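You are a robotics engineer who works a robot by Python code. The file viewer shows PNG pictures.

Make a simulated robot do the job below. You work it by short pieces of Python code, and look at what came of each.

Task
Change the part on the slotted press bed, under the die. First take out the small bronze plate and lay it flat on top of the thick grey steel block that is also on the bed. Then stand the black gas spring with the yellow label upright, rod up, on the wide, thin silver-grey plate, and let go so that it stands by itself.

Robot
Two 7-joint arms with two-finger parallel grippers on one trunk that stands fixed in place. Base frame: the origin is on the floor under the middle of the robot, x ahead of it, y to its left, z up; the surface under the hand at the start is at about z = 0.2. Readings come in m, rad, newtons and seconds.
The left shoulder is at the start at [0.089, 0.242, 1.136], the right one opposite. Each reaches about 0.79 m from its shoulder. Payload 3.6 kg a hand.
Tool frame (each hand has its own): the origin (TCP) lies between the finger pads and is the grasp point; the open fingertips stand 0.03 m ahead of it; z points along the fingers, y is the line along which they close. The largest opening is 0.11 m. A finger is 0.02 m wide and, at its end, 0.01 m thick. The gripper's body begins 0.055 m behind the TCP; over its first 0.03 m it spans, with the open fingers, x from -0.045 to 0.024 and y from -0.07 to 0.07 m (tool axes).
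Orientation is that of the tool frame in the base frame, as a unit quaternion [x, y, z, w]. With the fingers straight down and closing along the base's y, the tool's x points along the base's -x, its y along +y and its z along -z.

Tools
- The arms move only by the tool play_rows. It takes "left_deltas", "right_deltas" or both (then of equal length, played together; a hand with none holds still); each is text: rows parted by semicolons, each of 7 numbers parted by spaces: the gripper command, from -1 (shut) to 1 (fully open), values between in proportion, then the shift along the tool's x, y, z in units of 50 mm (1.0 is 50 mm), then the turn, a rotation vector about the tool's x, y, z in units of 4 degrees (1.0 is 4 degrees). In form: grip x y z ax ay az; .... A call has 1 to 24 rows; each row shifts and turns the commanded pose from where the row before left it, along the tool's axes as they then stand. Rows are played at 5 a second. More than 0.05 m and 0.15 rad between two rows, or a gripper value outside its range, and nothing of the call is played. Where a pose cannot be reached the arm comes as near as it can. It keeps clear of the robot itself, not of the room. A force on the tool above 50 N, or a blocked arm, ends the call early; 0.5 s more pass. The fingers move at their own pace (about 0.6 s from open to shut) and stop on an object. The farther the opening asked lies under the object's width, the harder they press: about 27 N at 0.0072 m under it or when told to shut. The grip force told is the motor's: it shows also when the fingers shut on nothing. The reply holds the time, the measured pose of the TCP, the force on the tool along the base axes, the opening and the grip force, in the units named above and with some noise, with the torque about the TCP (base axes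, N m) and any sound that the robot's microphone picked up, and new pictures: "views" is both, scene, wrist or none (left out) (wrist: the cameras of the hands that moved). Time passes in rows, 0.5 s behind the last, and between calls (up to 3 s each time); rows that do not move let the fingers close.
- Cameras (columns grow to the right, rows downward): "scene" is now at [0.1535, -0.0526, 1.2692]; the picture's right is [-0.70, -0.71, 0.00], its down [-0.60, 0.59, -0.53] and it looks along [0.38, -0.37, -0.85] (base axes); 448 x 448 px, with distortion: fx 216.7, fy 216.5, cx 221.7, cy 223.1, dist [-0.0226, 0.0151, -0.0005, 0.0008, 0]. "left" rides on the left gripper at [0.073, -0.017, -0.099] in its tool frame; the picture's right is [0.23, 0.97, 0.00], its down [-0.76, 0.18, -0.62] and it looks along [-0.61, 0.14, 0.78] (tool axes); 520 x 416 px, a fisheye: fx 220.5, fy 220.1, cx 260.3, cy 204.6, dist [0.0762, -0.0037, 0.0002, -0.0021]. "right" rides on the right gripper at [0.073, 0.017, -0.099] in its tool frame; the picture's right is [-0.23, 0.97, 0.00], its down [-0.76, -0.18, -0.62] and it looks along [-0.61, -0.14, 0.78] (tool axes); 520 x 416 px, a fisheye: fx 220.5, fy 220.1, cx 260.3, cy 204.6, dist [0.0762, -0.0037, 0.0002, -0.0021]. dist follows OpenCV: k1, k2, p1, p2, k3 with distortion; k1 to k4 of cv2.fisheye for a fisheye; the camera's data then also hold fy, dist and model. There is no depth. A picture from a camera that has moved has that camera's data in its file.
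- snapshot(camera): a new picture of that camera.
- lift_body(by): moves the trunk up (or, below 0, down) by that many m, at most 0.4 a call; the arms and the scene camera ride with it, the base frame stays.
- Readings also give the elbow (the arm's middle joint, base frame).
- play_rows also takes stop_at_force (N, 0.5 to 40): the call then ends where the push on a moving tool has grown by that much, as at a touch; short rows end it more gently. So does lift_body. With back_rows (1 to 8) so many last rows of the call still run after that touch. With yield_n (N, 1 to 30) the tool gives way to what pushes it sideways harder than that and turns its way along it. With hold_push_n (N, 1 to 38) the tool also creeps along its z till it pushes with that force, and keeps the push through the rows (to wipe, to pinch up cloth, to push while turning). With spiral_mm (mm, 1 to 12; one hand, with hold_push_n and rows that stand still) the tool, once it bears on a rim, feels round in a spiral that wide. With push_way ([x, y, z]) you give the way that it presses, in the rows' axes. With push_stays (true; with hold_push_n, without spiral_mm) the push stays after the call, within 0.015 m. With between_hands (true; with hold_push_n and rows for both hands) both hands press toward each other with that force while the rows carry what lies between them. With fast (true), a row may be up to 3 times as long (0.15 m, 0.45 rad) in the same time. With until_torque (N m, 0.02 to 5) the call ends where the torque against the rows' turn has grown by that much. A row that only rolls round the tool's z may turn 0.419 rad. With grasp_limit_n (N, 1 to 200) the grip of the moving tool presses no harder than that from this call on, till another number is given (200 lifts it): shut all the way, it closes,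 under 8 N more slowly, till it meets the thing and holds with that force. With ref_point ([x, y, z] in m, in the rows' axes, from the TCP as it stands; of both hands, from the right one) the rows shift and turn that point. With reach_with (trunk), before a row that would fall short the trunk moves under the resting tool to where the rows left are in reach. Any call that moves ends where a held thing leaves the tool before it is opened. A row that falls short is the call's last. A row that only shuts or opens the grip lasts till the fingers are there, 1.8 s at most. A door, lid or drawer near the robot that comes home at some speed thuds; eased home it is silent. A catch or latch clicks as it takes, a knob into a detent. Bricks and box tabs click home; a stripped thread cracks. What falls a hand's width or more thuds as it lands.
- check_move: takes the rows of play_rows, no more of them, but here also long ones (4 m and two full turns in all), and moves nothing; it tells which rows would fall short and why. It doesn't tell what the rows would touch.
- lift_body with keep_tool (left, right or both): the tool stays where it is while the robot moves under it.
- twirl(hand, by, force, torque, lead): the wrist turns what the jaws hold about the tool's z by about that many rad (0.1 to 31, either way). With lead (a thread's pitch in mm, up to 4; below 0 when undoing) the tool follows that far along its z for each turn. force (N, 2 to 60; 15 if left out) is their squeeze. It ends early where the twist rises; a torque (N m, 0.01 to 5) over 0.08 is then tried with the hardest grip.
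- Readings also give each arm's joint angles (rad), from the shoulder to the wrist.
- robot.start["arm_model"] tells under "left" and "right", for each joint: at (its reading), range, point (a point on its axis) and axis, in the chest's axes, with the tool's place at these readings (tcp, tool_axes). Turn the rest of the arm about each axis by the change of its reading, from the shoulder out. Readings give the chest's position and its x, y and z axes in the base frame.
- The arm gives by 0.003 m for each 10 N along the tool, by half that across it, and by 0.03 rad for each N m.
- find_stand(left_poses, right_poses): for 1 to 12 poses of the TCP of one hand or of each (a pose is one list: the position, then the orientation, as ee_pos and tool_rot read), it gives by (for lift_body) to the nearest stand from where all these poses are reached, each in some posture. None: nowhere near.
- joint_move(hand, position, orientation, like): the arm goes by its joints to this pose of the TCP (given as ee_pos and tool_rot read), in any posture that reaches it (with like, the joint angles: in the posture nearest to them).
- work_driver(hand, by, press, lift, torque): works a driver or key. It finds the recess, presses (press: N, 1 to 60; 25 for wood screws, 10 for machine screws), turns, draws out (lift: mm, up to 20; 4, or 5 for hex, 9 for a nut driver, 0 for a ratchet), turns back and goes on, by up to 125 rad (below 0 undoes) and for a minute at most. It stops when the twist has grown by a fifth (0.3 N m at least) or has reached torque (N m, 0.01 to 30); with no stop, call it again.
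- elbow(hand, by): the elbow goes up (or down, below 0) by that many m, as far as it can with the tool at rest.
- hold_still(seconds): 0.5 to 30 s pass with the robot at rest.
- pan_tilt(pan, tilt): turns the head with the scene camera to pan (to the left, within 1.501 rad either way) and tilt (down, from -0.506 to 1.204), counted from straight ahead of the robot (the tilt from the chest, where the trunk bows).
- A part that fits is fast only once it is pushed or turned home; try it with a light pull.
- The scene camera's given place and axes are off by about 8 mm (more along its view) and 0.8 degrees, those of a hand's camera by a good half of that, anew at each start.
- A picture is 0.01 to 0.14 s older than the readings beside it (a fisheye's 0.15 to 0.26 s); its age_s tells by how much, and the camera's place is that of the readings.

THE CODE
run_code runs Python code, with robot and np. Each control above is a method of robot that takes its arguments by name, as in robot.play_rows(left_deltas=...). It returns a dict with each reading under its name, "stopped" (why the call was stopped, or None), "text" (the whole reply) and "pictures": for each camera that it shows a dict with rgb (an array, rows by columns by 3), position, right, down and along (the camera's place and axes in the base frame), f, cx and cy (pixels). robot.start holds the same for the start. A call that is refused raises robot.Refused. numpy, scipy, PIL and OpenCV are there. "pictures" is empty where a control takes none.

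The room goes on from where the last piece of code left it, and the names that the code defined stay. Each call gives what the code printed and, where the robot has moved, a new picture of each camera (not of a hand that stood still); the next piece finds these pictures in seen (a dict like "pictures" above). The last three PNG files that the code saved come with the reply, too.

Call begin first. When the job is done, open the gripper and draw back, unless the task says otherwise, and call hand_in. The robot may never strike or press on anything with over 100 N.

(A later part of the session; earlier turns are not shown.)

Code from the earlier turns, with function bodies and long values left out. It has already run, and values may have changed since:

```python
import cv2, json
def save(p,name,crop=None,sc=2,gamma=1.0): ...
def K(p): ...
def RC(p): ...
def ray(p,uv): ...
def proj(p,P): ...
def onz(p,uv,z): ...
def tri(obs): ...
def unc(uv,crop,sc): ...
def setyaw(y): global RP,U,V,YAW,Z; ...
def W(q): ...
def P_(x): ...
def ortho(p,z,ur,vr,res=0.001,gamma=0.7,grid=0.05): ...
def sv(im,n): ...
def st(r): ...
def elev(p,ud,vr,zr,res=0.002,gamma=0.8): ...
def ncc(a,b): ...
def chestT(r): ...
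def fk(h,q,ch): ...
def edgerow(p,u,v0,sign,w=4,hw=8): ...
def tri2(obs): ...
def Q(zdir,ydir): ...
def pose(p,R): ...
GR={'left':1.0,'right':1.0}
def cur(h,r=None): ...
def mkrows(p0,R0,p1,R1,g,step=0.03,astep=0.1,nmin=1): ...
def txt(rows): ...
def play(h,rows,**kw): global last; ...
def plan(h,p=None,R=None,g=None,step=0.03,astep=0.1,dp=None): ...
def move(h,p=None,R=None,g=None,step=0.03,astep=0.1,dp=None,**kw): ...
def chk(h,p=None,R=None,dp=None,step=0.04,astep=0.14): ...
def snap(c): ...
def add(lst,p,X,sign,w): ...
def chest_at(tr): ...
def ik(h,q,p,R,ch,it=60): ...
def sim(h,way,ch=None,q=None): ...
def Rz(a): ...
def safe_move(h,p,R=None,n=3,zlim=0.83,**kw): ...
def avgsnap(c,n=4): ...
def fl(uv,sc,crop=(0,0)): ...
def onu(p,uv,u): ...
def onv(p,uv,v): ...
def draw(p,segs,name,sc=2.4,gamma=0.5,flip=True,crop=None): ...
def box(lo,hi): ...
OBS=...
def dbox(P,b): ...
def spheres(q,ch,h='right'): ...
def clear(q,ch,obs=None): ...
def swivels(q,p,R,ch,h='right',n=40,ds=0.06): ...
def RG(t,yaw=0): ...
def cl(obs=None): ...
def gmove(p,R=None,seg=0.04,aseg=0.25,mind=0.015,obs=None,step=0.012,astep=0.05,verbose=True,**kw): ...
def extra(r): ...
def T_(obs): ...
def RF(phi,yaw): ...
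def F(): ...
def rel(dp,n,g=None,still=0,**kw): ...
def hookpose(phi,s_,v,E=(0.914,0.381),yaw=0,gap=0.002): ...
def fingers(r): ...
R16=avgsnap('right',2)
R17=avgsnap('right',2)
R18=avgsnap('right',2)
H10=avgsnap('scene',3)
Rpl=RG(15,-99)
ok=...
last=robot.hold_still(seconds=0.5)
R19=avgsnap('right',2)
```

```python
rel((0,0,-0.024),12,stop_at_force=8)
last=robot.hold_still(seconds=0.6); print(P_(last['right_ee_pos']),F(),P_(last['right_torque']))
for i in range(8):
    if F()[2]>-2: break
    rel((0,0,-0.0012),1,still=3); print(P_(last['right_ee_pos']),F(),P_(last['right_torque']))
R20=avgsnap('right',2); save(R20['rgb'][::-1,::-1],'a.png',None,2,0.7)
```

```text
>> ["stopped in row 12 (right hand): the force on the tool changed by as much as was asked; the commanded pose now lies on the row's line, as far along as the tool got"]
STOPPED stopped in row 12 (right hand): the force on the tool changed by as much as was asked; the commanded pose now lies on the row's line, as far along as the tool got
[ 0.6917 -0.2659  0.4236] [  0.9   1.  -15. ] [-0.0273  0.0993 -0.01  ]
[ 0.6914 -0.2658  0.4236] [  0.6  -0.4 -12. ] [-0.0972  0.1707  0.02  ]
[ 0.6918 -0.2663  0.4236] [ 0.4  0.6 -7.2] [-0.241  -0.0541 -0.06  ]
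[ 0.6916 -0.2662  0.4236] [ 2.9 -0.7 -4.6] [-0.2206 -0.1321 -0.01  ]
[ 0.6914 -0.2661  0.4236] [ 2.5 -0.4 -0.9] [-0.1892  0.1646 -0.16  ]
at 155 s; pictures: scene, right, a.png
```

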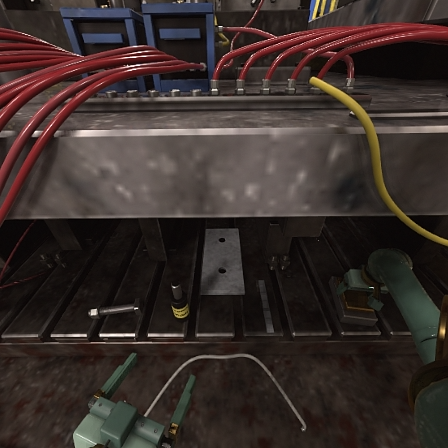

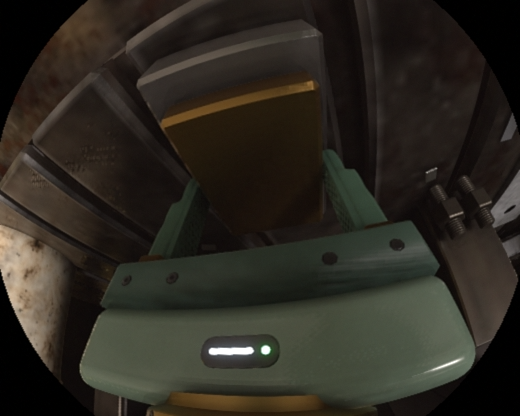

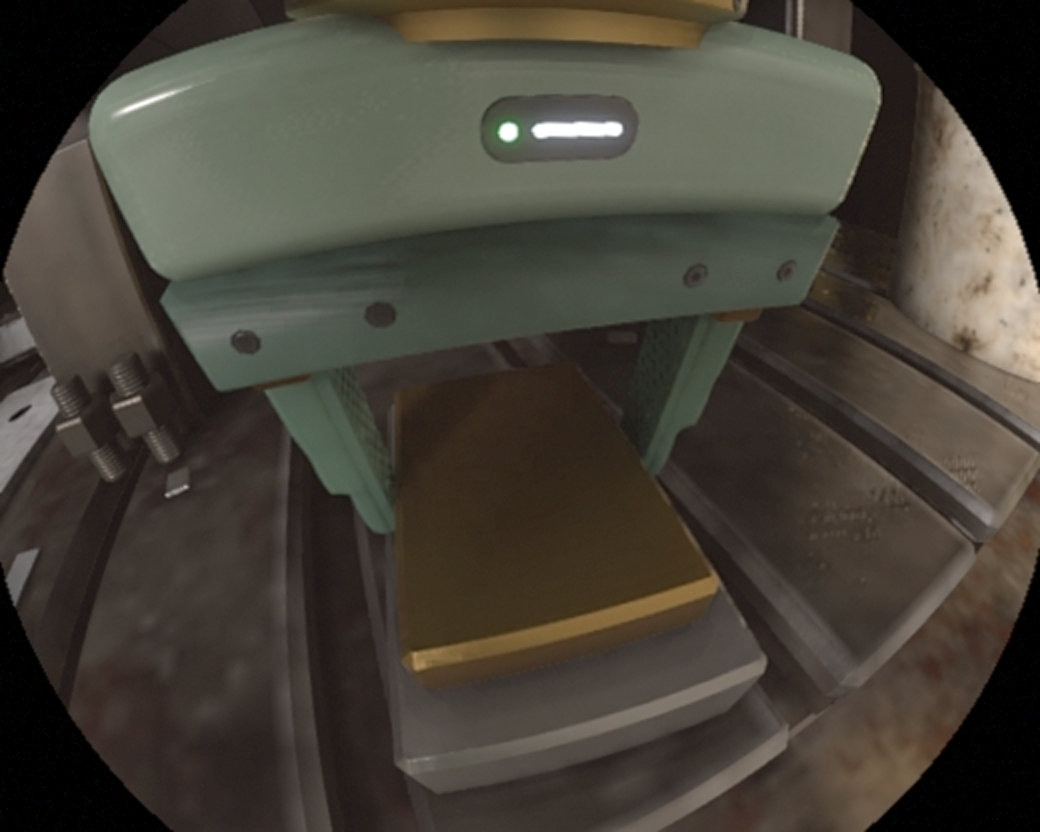

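```python
rel((0,0,0),1,g=0.42,still=3); rel((0,0,0),1,g=0.6,still=2); print(P_(last['right_ee_pos']),F(),last['right_gripper_width'])
GR['right']=1.0
rel((0,0,0),1,still=3); print(P_(last['right_ee_pos']),F(),last['right_gripper_width'])
move('right',(0.685,-0.265,0.475),Rpl,step=0.008)
last=robot.hold_still(seconds=0.6); st(last)
R21=avgsnap('right',2); save(R21['rgb'][::-1,::-1],'a.png',None,2,0.7)
sv(np.hstack([ortho(R21,z,(0.57,0.83),(-0.39,-0.14),res=0.0004,grid=0.02) for z in (0.39,0.409)]),'b.png')
L10=avgsnap('left'); save(L10['rgb'][::-1,::-1],'c.png',(140,240,480,416),4,0.55)
```

```text
[ 0.6903 -0.2663  0.4274] [-0.3  0.4 -0.1] 0.0879
[ 0.6911 -0.2661  0.4273] [-0.4 -0.9 -0.6] 0.1099
left tcp(uvz) [0.4    0.2892 0.5855] x [-0.285  0.097 -0.954] y [0.312 0.95  0.003] z [ 0.906 -0.297 -0.301] w 0.1101 gf 0.1
   F [ 1.1  0.2 -0.1] elb [-0.0275  0.4777  0.6073] q [ 0.895  0.476 -1.189  2.117  0.293 -0.634  0.553]
right tcp(uvz) [ 0.6848 -0.2656  0.4664] x [-0.955  0.154 -0.255] y [ 0.16   0.987 -0.003] z [ 0.251 -0.043 -0.967] w 0.1099 gf 0.1
   F [0.1 0.2 0.4] elb [ 0.3496 -0.2187  0.6293] q [ 0.091  0.456  1.028  1.623  1.15  -1.773  0.632]
chest [0.1861, -0.0003, 0.8877] [0.857, 0.0001, -0.5154] travel [-0.001, 0.762] stopped None
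at 162 s; pictures: scene, right, a.png, b.png, c.png
```

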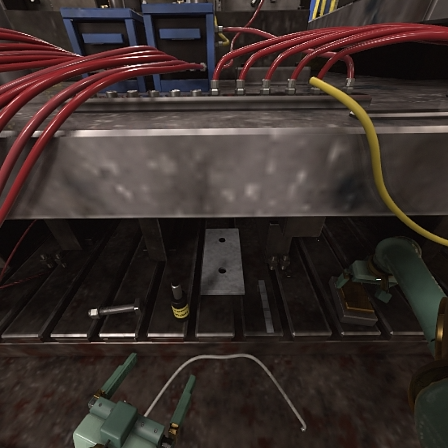

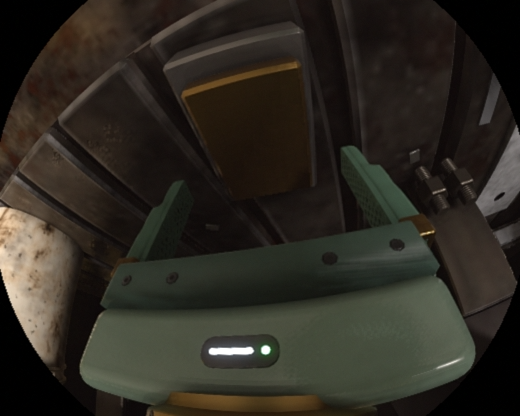

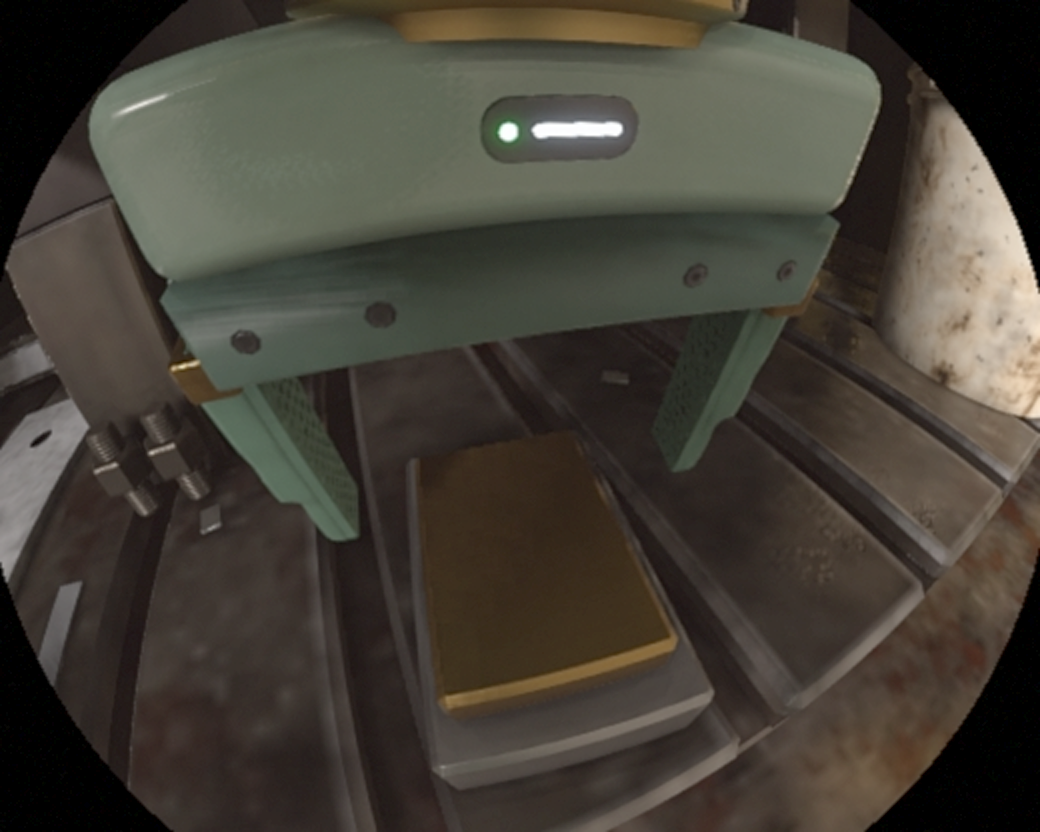

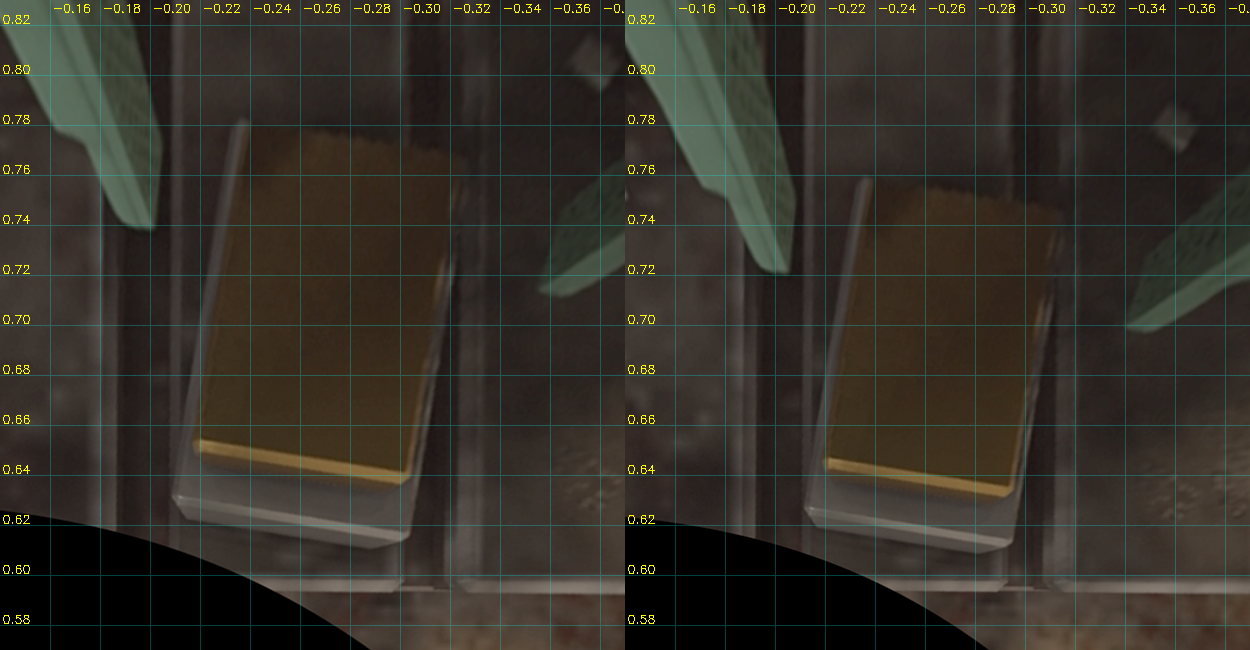

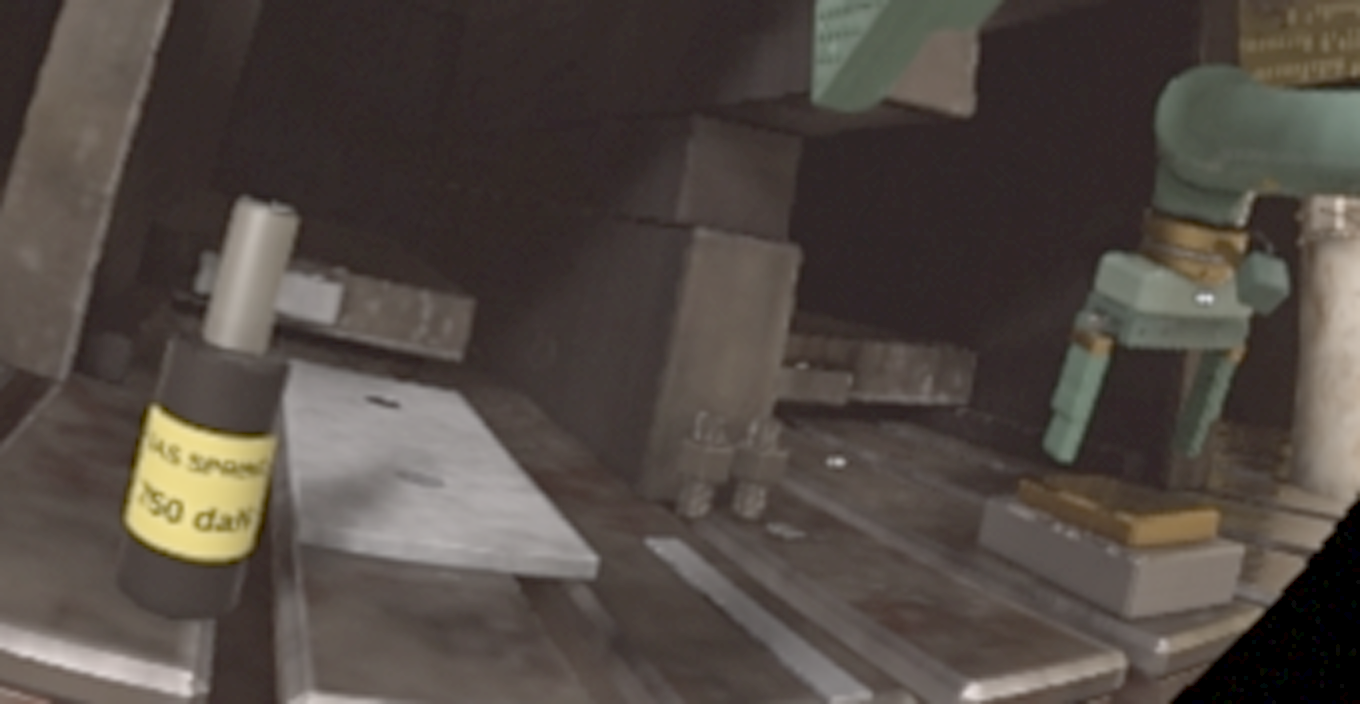

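```python
RL4=Q((0.84,-0.45,-0.34),(0.45,0.84,0))
chk('left',(0.385,0.43,0.565),RL4)
move('left',(0.385,0.43,0.565),RL4,step=0.015,astep=0.06)
OBS['plate']=((0.61,-0.33,0.35),(0.79,-0.205,0.41))
ok=gmove((0.665,-0.13,0.475),RF(32,3),seg=0.07,step=0.015,astep=0.06)
if ok: ok=gmove((0.66,0.05,0.46),RF(55,25),seg=0.07,step=0.015,astep=0.06)
last=robot.hold_still(seconds=0.6); st(last)
R22=avgsnap('right',2); save(R22['rgb'][::-1,::-1],'a.png',None,2,0.7)
L11=avgsnap('left'); save(L11['rgb'][::-1,::-1],'b.png',None,2,0.6)
```

```text
check 4 every row is in reach
 tcp [ 0.6772 -0.1979  0.4712] elb [ 0.3128 -0.1908  0.6102] F [-0.1 -0.2 -0.2] beam (0.062, 'body') w 0.1099 tr -0.001
 tcp [ 0.6641 -0.1303  0.4755] elb [ 0.2762 -0.1631  0.5948] F [ 0.9  0.4 -1.6] beam (0.08, 'body') w 0.1099 tr -0.001
 tcp [ 0.6639 -0.0686  0.4697] elb [ 0.2615 -0.1451  0.5896] F [-0.3 -0.7  0.1] beam (0.091, 'body') w 0.1099 tr -0.001
 tcp [ 0.6594 -0.01    0.4634] elb [ 0.2458 -0.1242  0.5877] F [-0.5 -0.5 -0.6] beam (0.106, 'body') w 0.1099 tr -0.001
 tcp [0.6611 0.0498 0.4617] elb [ 0.2449 -0.1143  0.5841] F [0.  0.6 0. ] beam (0.113, 'body') w 0.1099 tr -0.001
left tcp(uvz) [0.3855 0.4307 0.5643] x [-0.296  0.158 -0.942] y [ 0.471  0.882 -0.   ] z [ 0.831 -0.444 -0.335] w 0.1101 gf 0.0
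   F [0.1 0.3 0.8] elb [-0.0158  0.6048  0.7558] q [ 1.628  0.784 -1.806  1.855  0.637  0.105  0.335]
right tcp(uvz) [0.6612 0.0498 0.4618] x [-0.527 -0.244 -0.814] y [-0.423  0.906  0.002] z [ 0.737  0.345 -0.581] w 0.1099 gf 0.1
   F [ 0.1 -0.   0. ] elb [ 0.2449 -0.1143  0.5841] q [ 0.117 -0.003  0.461  2.019  0.489 -0.794  0.086]
chest [0.1862, -0.0001, 0.8878] [0.857, 0.0, -0.5154] travel [-0.001, 0.762] stopped None
at 173 s; pictures: scene, right, left, a.png, b.png
```

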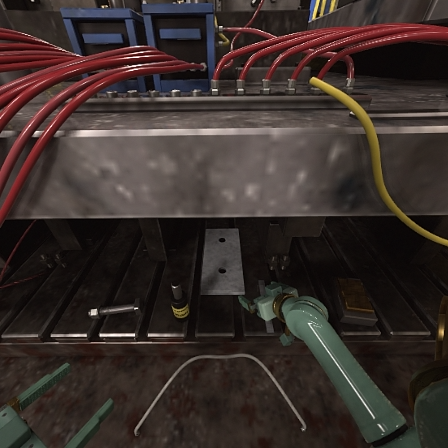

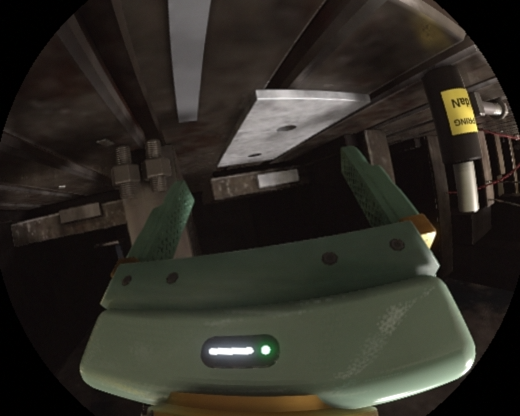

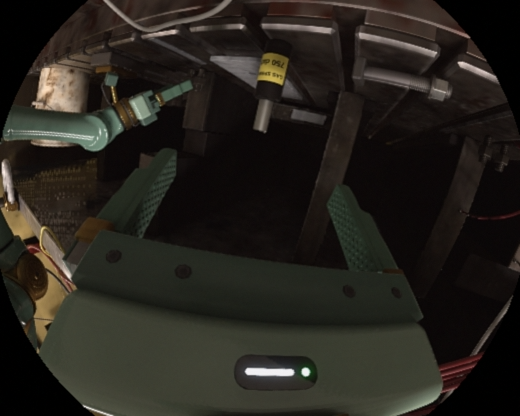

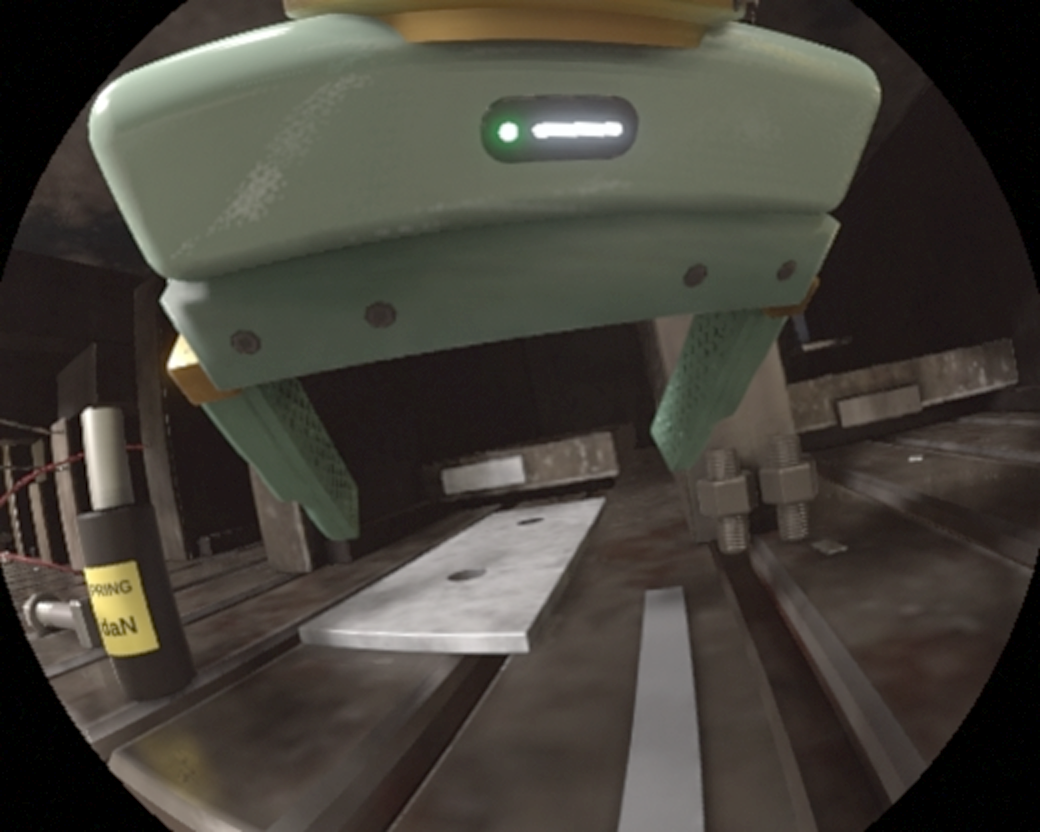

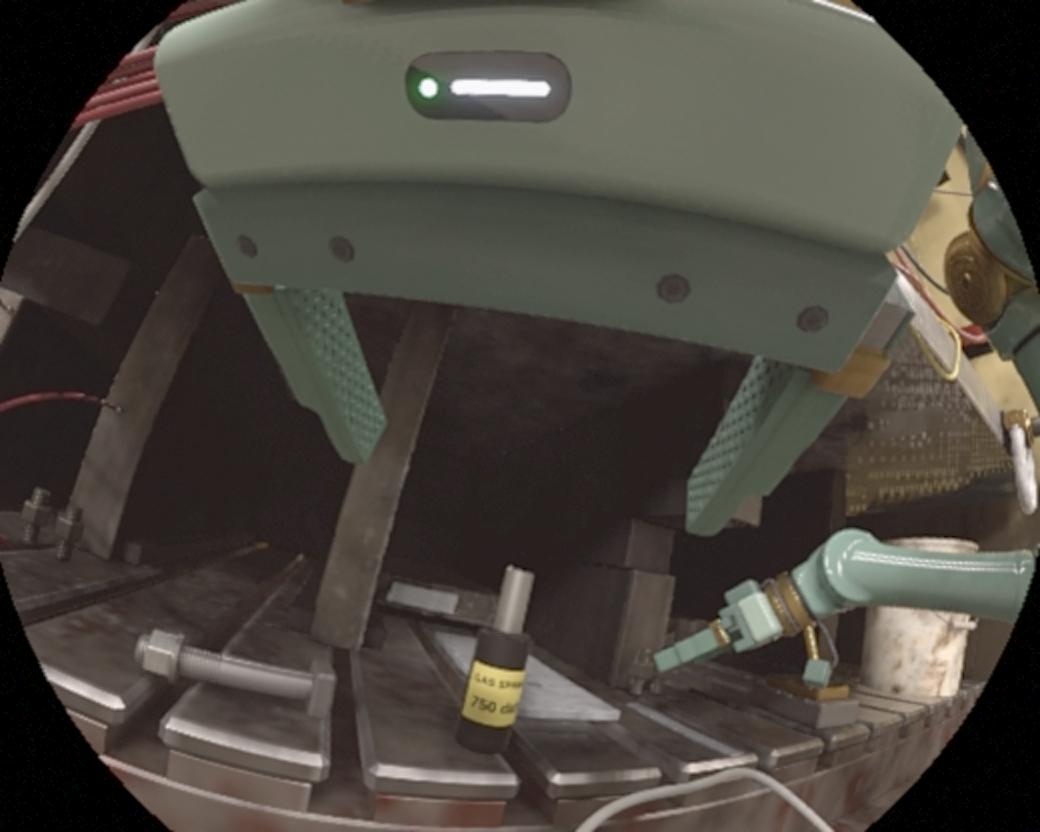

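```python
Rs=RF(62,38)
ok=gmove((0.615,0.17,0.46),Rs,seg=0.07,step=0.015,astep=0.06)
if ok: ok=gmove((0.586,0.247,0.46),Rs,seg=0.05,step=0.012,astep=0.06)
last=robot.hold_still(seconds=0.6); st(last)
R23=avgsnap('right',3)
def cyl(c_,r,z0,z1,p):
    a=np.linspace(0,2*np.pi,13); out=[[(c_[0]+r*np.cos(t),c_[1]+r*np.sin(t),z) for t in a] for z in (z0,z1)]
    o=P_(p['position']); d=np.array(c_[:2])-o[:2]; D=np.linalg.norm(d); b=np.arctan2(d[1],d[0]); k=np.arccos(r/D)
    for t in (b+np.pi+k,b+np.pi-k): out.append([(c_[0]+r*np.cos(t),c_[1]+r*np.sin(t),z) for z in (z0,z1)])
    return out
def spring(c_,p,z0=0.35): return cyl(c_,0.025,z0,z0+0.12,p)+cyl(c_,0.0125,z0+0.12,z0+0.17,p)
SP=(0.659,0.305)
draw(R23,spring(SP,R23),'a.png',sc=2.4,gamma=0.6)
draw(R22,spring(SP,R22),'b.png',sc=4,gamma=0.6,crop=(0,180,160,380))
```

```text
tcp [0.6376 0.1106 0.4592] elb [ 0.2393 -0.102   0.5829] F [0.1 0.3 0.5] spring (0.128, 'body') w 0.1099 tr -0.001
 tcp [0.6134 0.1685 0.4614] elb [ 0.234  -0.0835  0.5798] F [ 0.1  0.1 -0.1] spring (0.099, 'body') w 0.1099 tr -0.001
 tcp [0.602  0.2077 0.4607] elb [ 0.2384 -0.0649  0.579 ] F [ 0.1  0.1 -0.4] spring (0.084, 'body') w 0.1099 tr -0.001
 tcp [0.5861 0.2468 0.4615] elb [ 0.2442 -0.0598  0.573 ] F [ 0.5 -0.1  0.4] spring (0.072, 'body') w 0.1099 tr -0.001
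left tcp(uvz) [0.3854 0.4308 0.5643] x [-0.296  0.158 -0.942] y [ 0.471  0.882 -0.   ] z [ 0.831 -0.444 -0.335] w 0.1101 gf 0.0
   F [-0.5  0.2 -0.4] elb [-0.0133  0.601   0.758 ] q [ 1.628  0.784 -1.806  1.854  0.635  0.105  0.335]
right tcp(uvz) [0.5865 0.2468 0.4617] x [-0.367 -0.289 -0.884] y [-0.617  0.787 -0.001] z [ 0.696  0.545 -0.467] w 0.1099 gf 0.0
   F [ 0.4  0.5 -0.4] elb [ 0.2442 -0.0598  0.573 ] q [ 0.23  -0.082 -0.019  1.902 -0.115 -0.6    0.361]
chest [0.1858, 0.0011, 0.888] [0.8571, 0.0, -0.5151] travel [-0.001, 0.762] stopped None
at 179 s; pictures: scene, right, a.png, b.png
```

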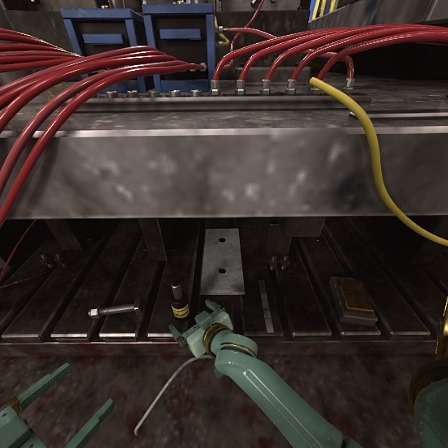

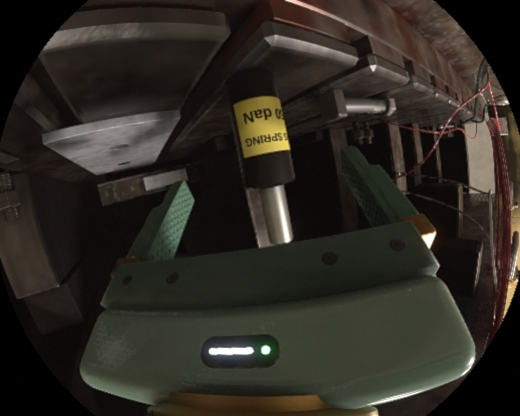

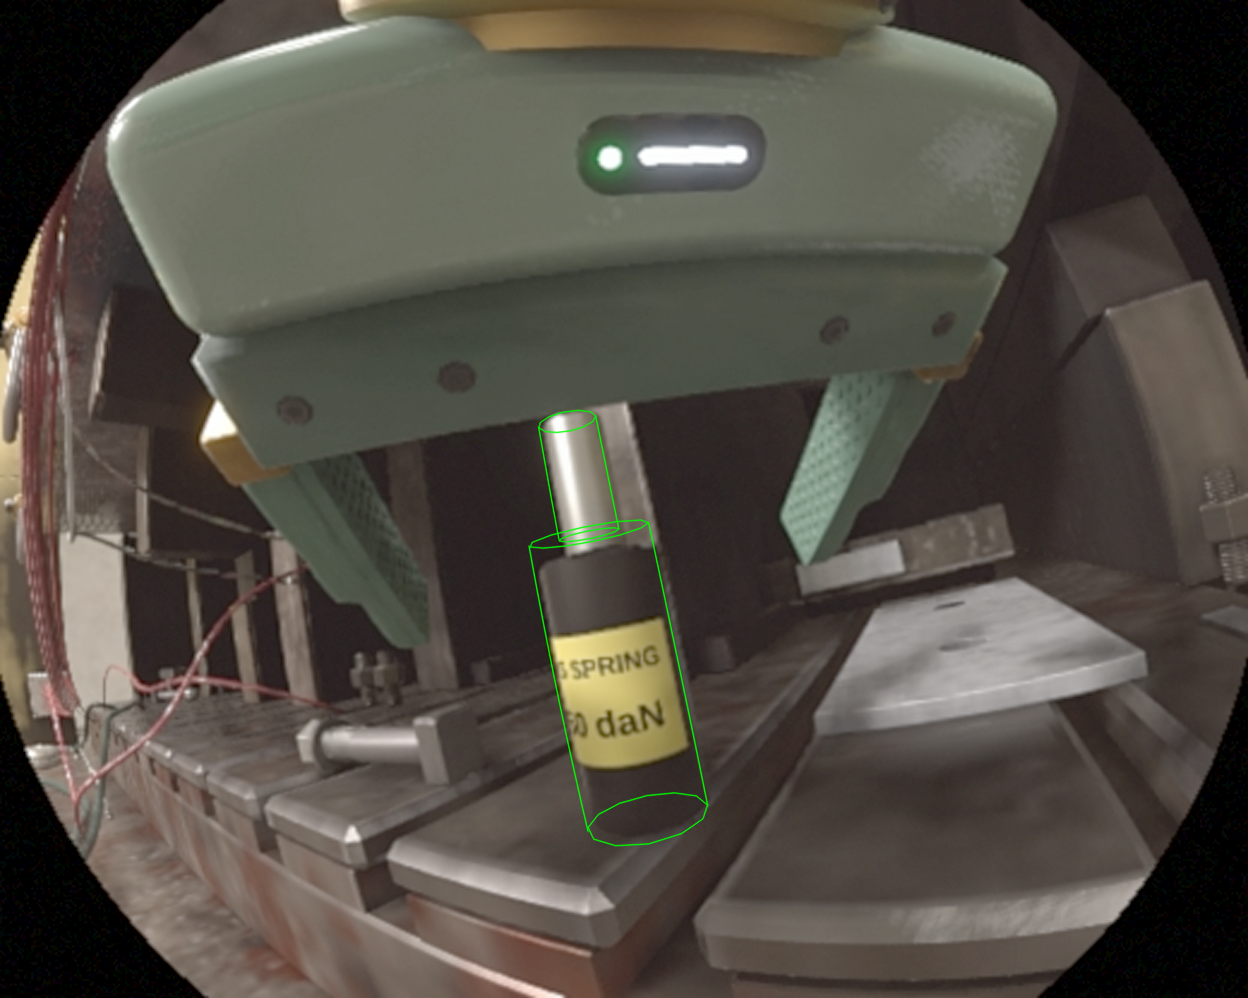

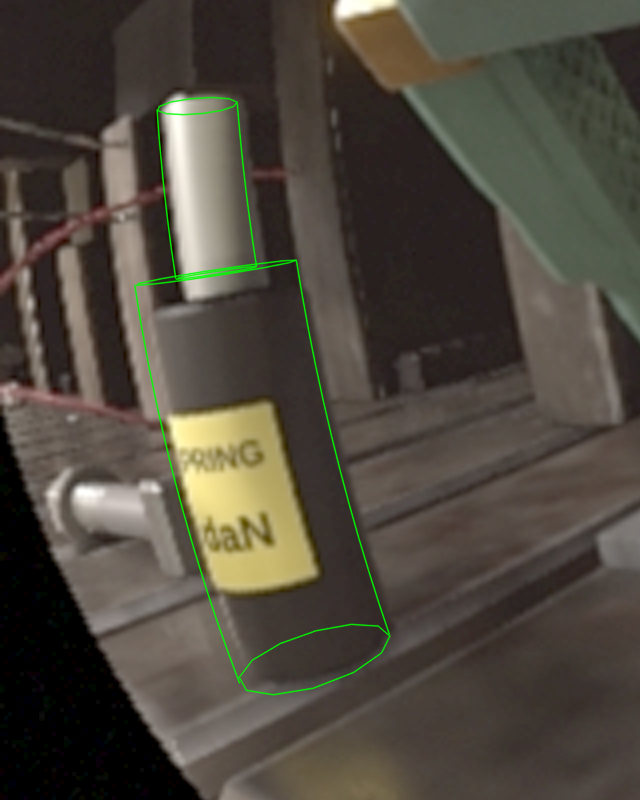

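```python
def spring(c_,p,z0=0.35): return cyl(c_,0.025,z0,z0+0.113,p)+cyl(c_,0.0125,z0+0.113,z0+0.171,p)
SP=np.array((0.663,0.308)); hh=np.array([np.cos(np.radians(38)),np.sin(np.radians(38))])
move('right',(*(SP-0.055*hh),0.444),Rs,step=0.006,stop_at_force=3)
last=robot.hold_still(seconds=0.6); print(P_(last['right_ee_pos']),F())
R24=avgsnap('right',3); draw(R24,spring(SP,R24)+fingers(last),'a.png',sc=2.4,gamma=0.6)
L12=avgsnap('left'); draw(L12,spring(SP,L12),'b.png',sc=5,gamma=0.6,crop=(180,250,380,400))
```

```text
[0.6173 0.2735 0.443 ] [0.6 0.1 0.2]
at 182 s; pictures: scene, right, a.png, b.png
```

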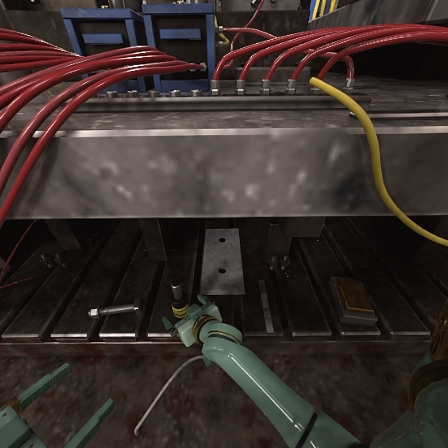

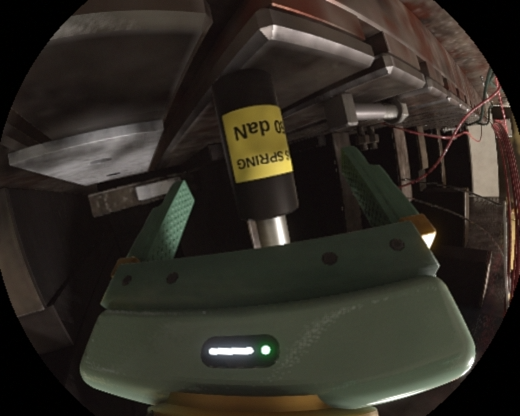

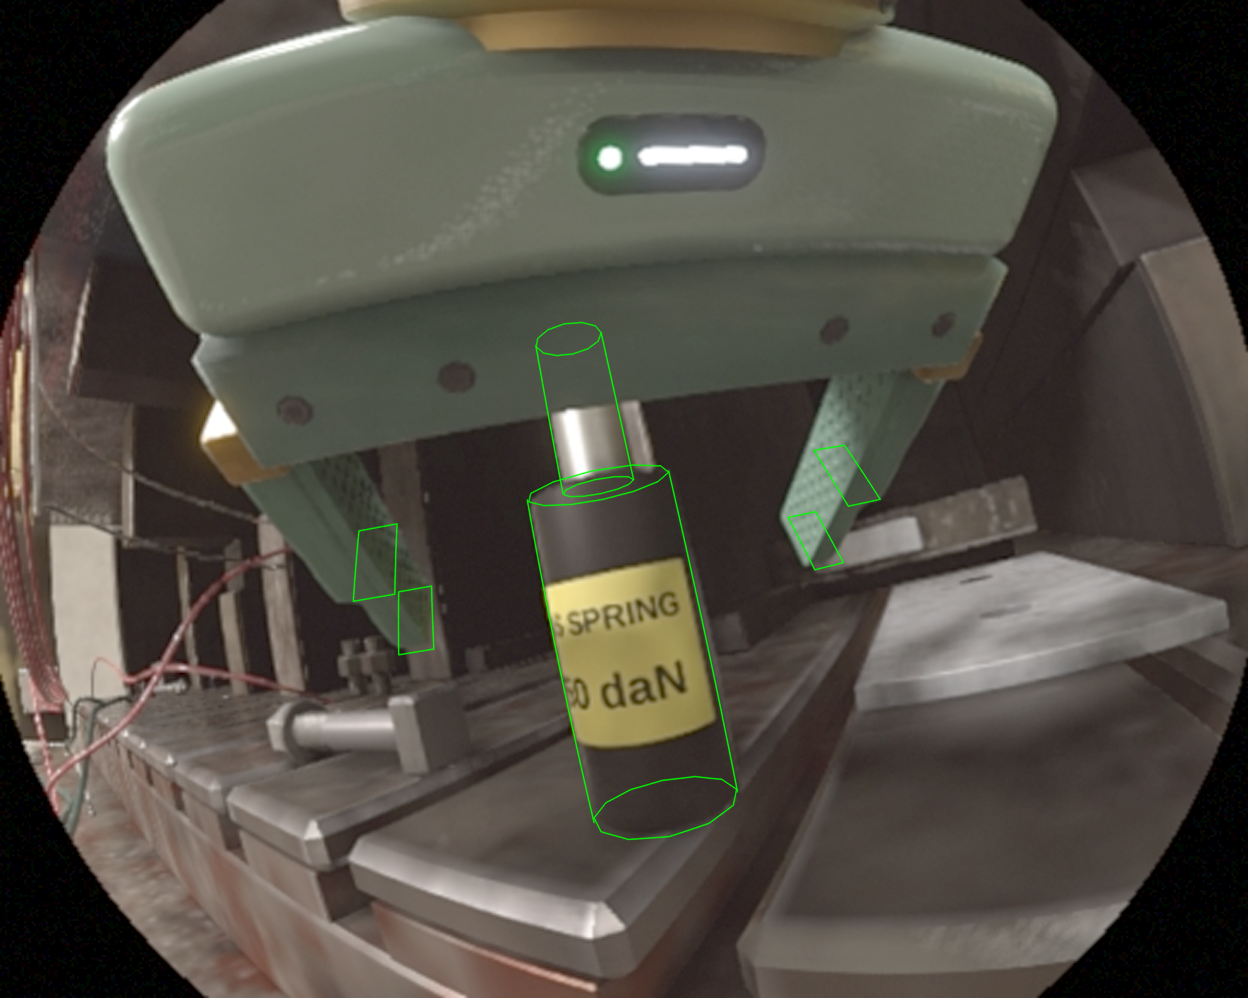

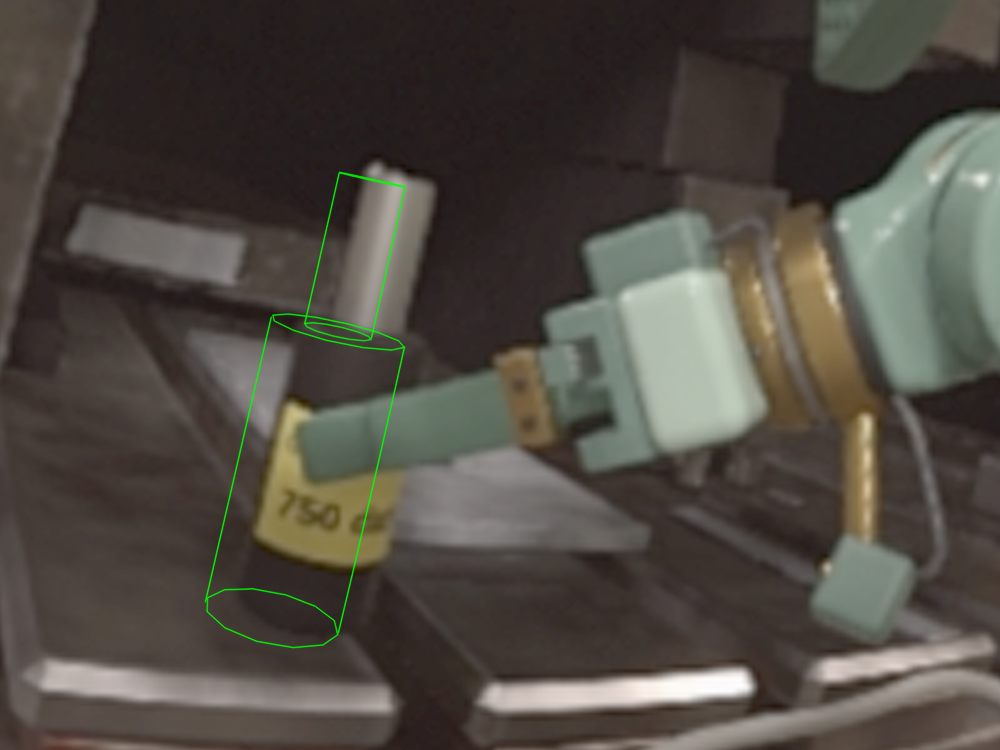

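```python
move('right',(*(SP-0.006*hh),0.440),Rs,step=0.005,stop_at_force=3)
last=robot.hold_still(seconds=0.6); st(last)
R25=avgsnap('right',3); draw(R25,spring(SP,R25)+fingers(last),'a.png',sc=2.4,gamma=0.6)
L13=avgsnap('left'); draw(L13,spring(SP,L13)+fingers(last),'b.png',sc=5,gamma=0.6,crop=(180,250,380,400))
```

```text
left tcp(uvz) [0.3855 0.4309 0.5643] x [-0.296  0.158 -0.942] y [ 0.471  0.882 -0.   ] z [ 0.831 -0.444 -0.335] w 0.1101 gf 0.2
   F [0.1 0.4 0.3] elb [-0.0133  0.601   0.758 ] q [ 1.628  0.784 -1.806  1.854  0.635  0.105  0.335]
right tcp(uvz) [0.6606 0.3049 0.4409] x [-0.365 -0.289 -0.885] y [-0.613  0.79  -0.005] z [ 0.701  0.54  -0.466] w 0.1099 gf 0.0
   F [0.6 0.6 0.1] elb [0.3198 0.0039 0.5691] q [ 0.536 -0.066  0.019  1.548 -0.129 -0.539  0.36 ]
chest [0.1859, 0.001, 0.888] [0.8571, 0.0, -0.5152] travel [-0.001, 0.762] stopped None
at 186 s; pictures: scene, right, a.png, b.png
```

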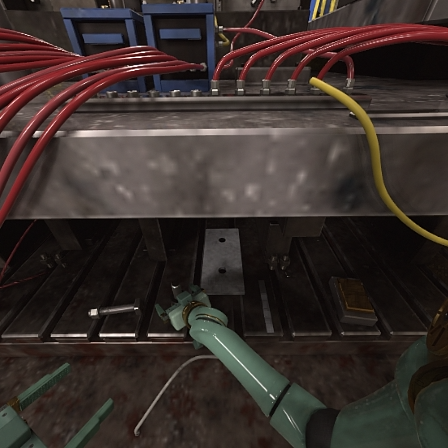

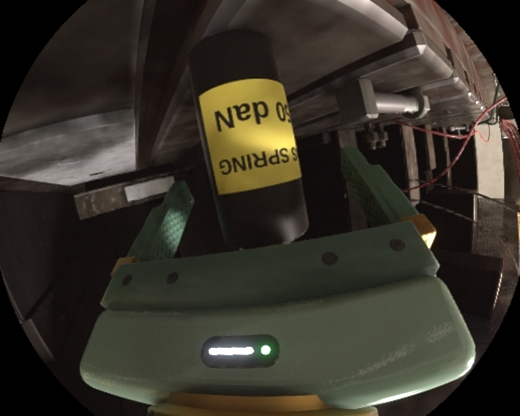

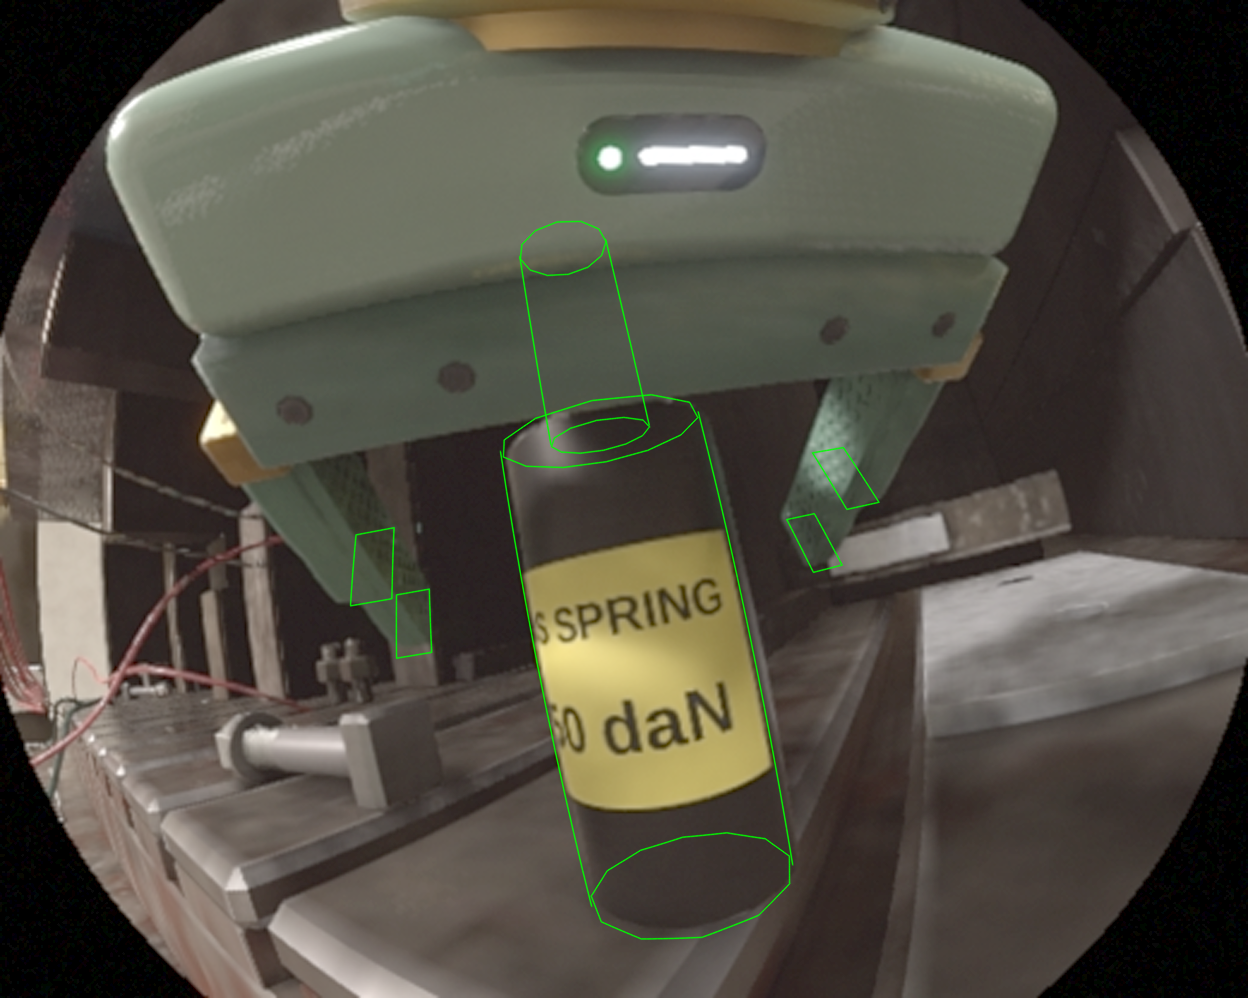

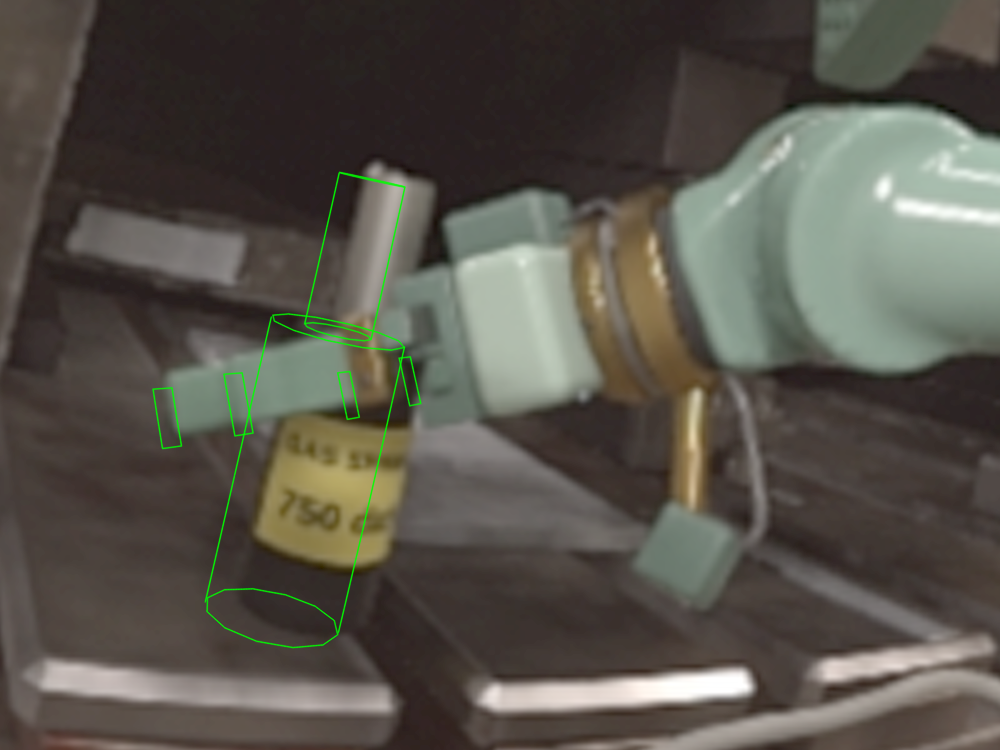

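```python
rel((0,0,0),1,g=0.6,still=1); rel((0,0,0),1,g=0.25,still=1); rel((0,0,0),1,g=0.06,still=2); print(P_(last['right_ee_pos']),F(),last['right_gripper_width'],last['right_gripper_force'])
rel((0,0,0),1,g=-0.05,still=2); print(P_(last['right_ee_pos']),F(),last['right_gripper_width'],last['right_gripper_force'])
rel((0,0,0),1,g=-0.2,still=2); print(P_(last['right_ee_pos']),F(),last['right_gripper_width'],last['right_gripper_force'])
GR['right']=-1.0
rel((0,0,0),1,still=4); print(P_(last['right_ee_pos']),F(),P_(last['right_torque']),last['right_gripper_width'],last['right_gripper_force'])
Sg0=avgsnap('right',2); g_p,g_R=cur('right')
rel((0,0,0.025),12,still=4); print(P_(last['right_ee_pos']),F(),P_(last['right_torque']),last['right_gripper_width'],last['right_gripper_force'])
Sg1=avgsnap('right',2)
def pair(ps,name='a.png'): sv(np.hstack([cv2.resize((255*(p['rgb'][::-1,::-1][140:416,170:380]/255.)**0.6).astype(np.uint8),None,fx=2.8,fy=2.8,interpolation=cv2.INTER_CUBIC) for p in ps]),name)
pair((Sg0,Sg1))
L14=avgsnap('left'); save(L14['rgb'][::-1,::-1],'b.png',(180,250,380,400),5,0.6)
```

```text
[0.6595 0.3043 0.4389] [ 0.3 -0.1  0.6] 0.0578 0.0
[0.6601 0.305  0.439 ] [0.1 0.8 0. ] 0.0517 0.1
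[0.6604 0.3046 0.4391] [ 2.6 -0.9  0.1] 0.0499 21.9
[0.6603 0.3045 0.4391] [ 2.5 -0.9  1. ] [ 0.0494 -0.0076  0.    ] 0.0496 26.8
[0.659  0.3049 0.4641] [  0.3  -0.3 -10.9] [ 0.0563 -0.0289  0.03  ] 0.0496 26.8
at 195 s; pictures: scene, right, a.png, b.png
```

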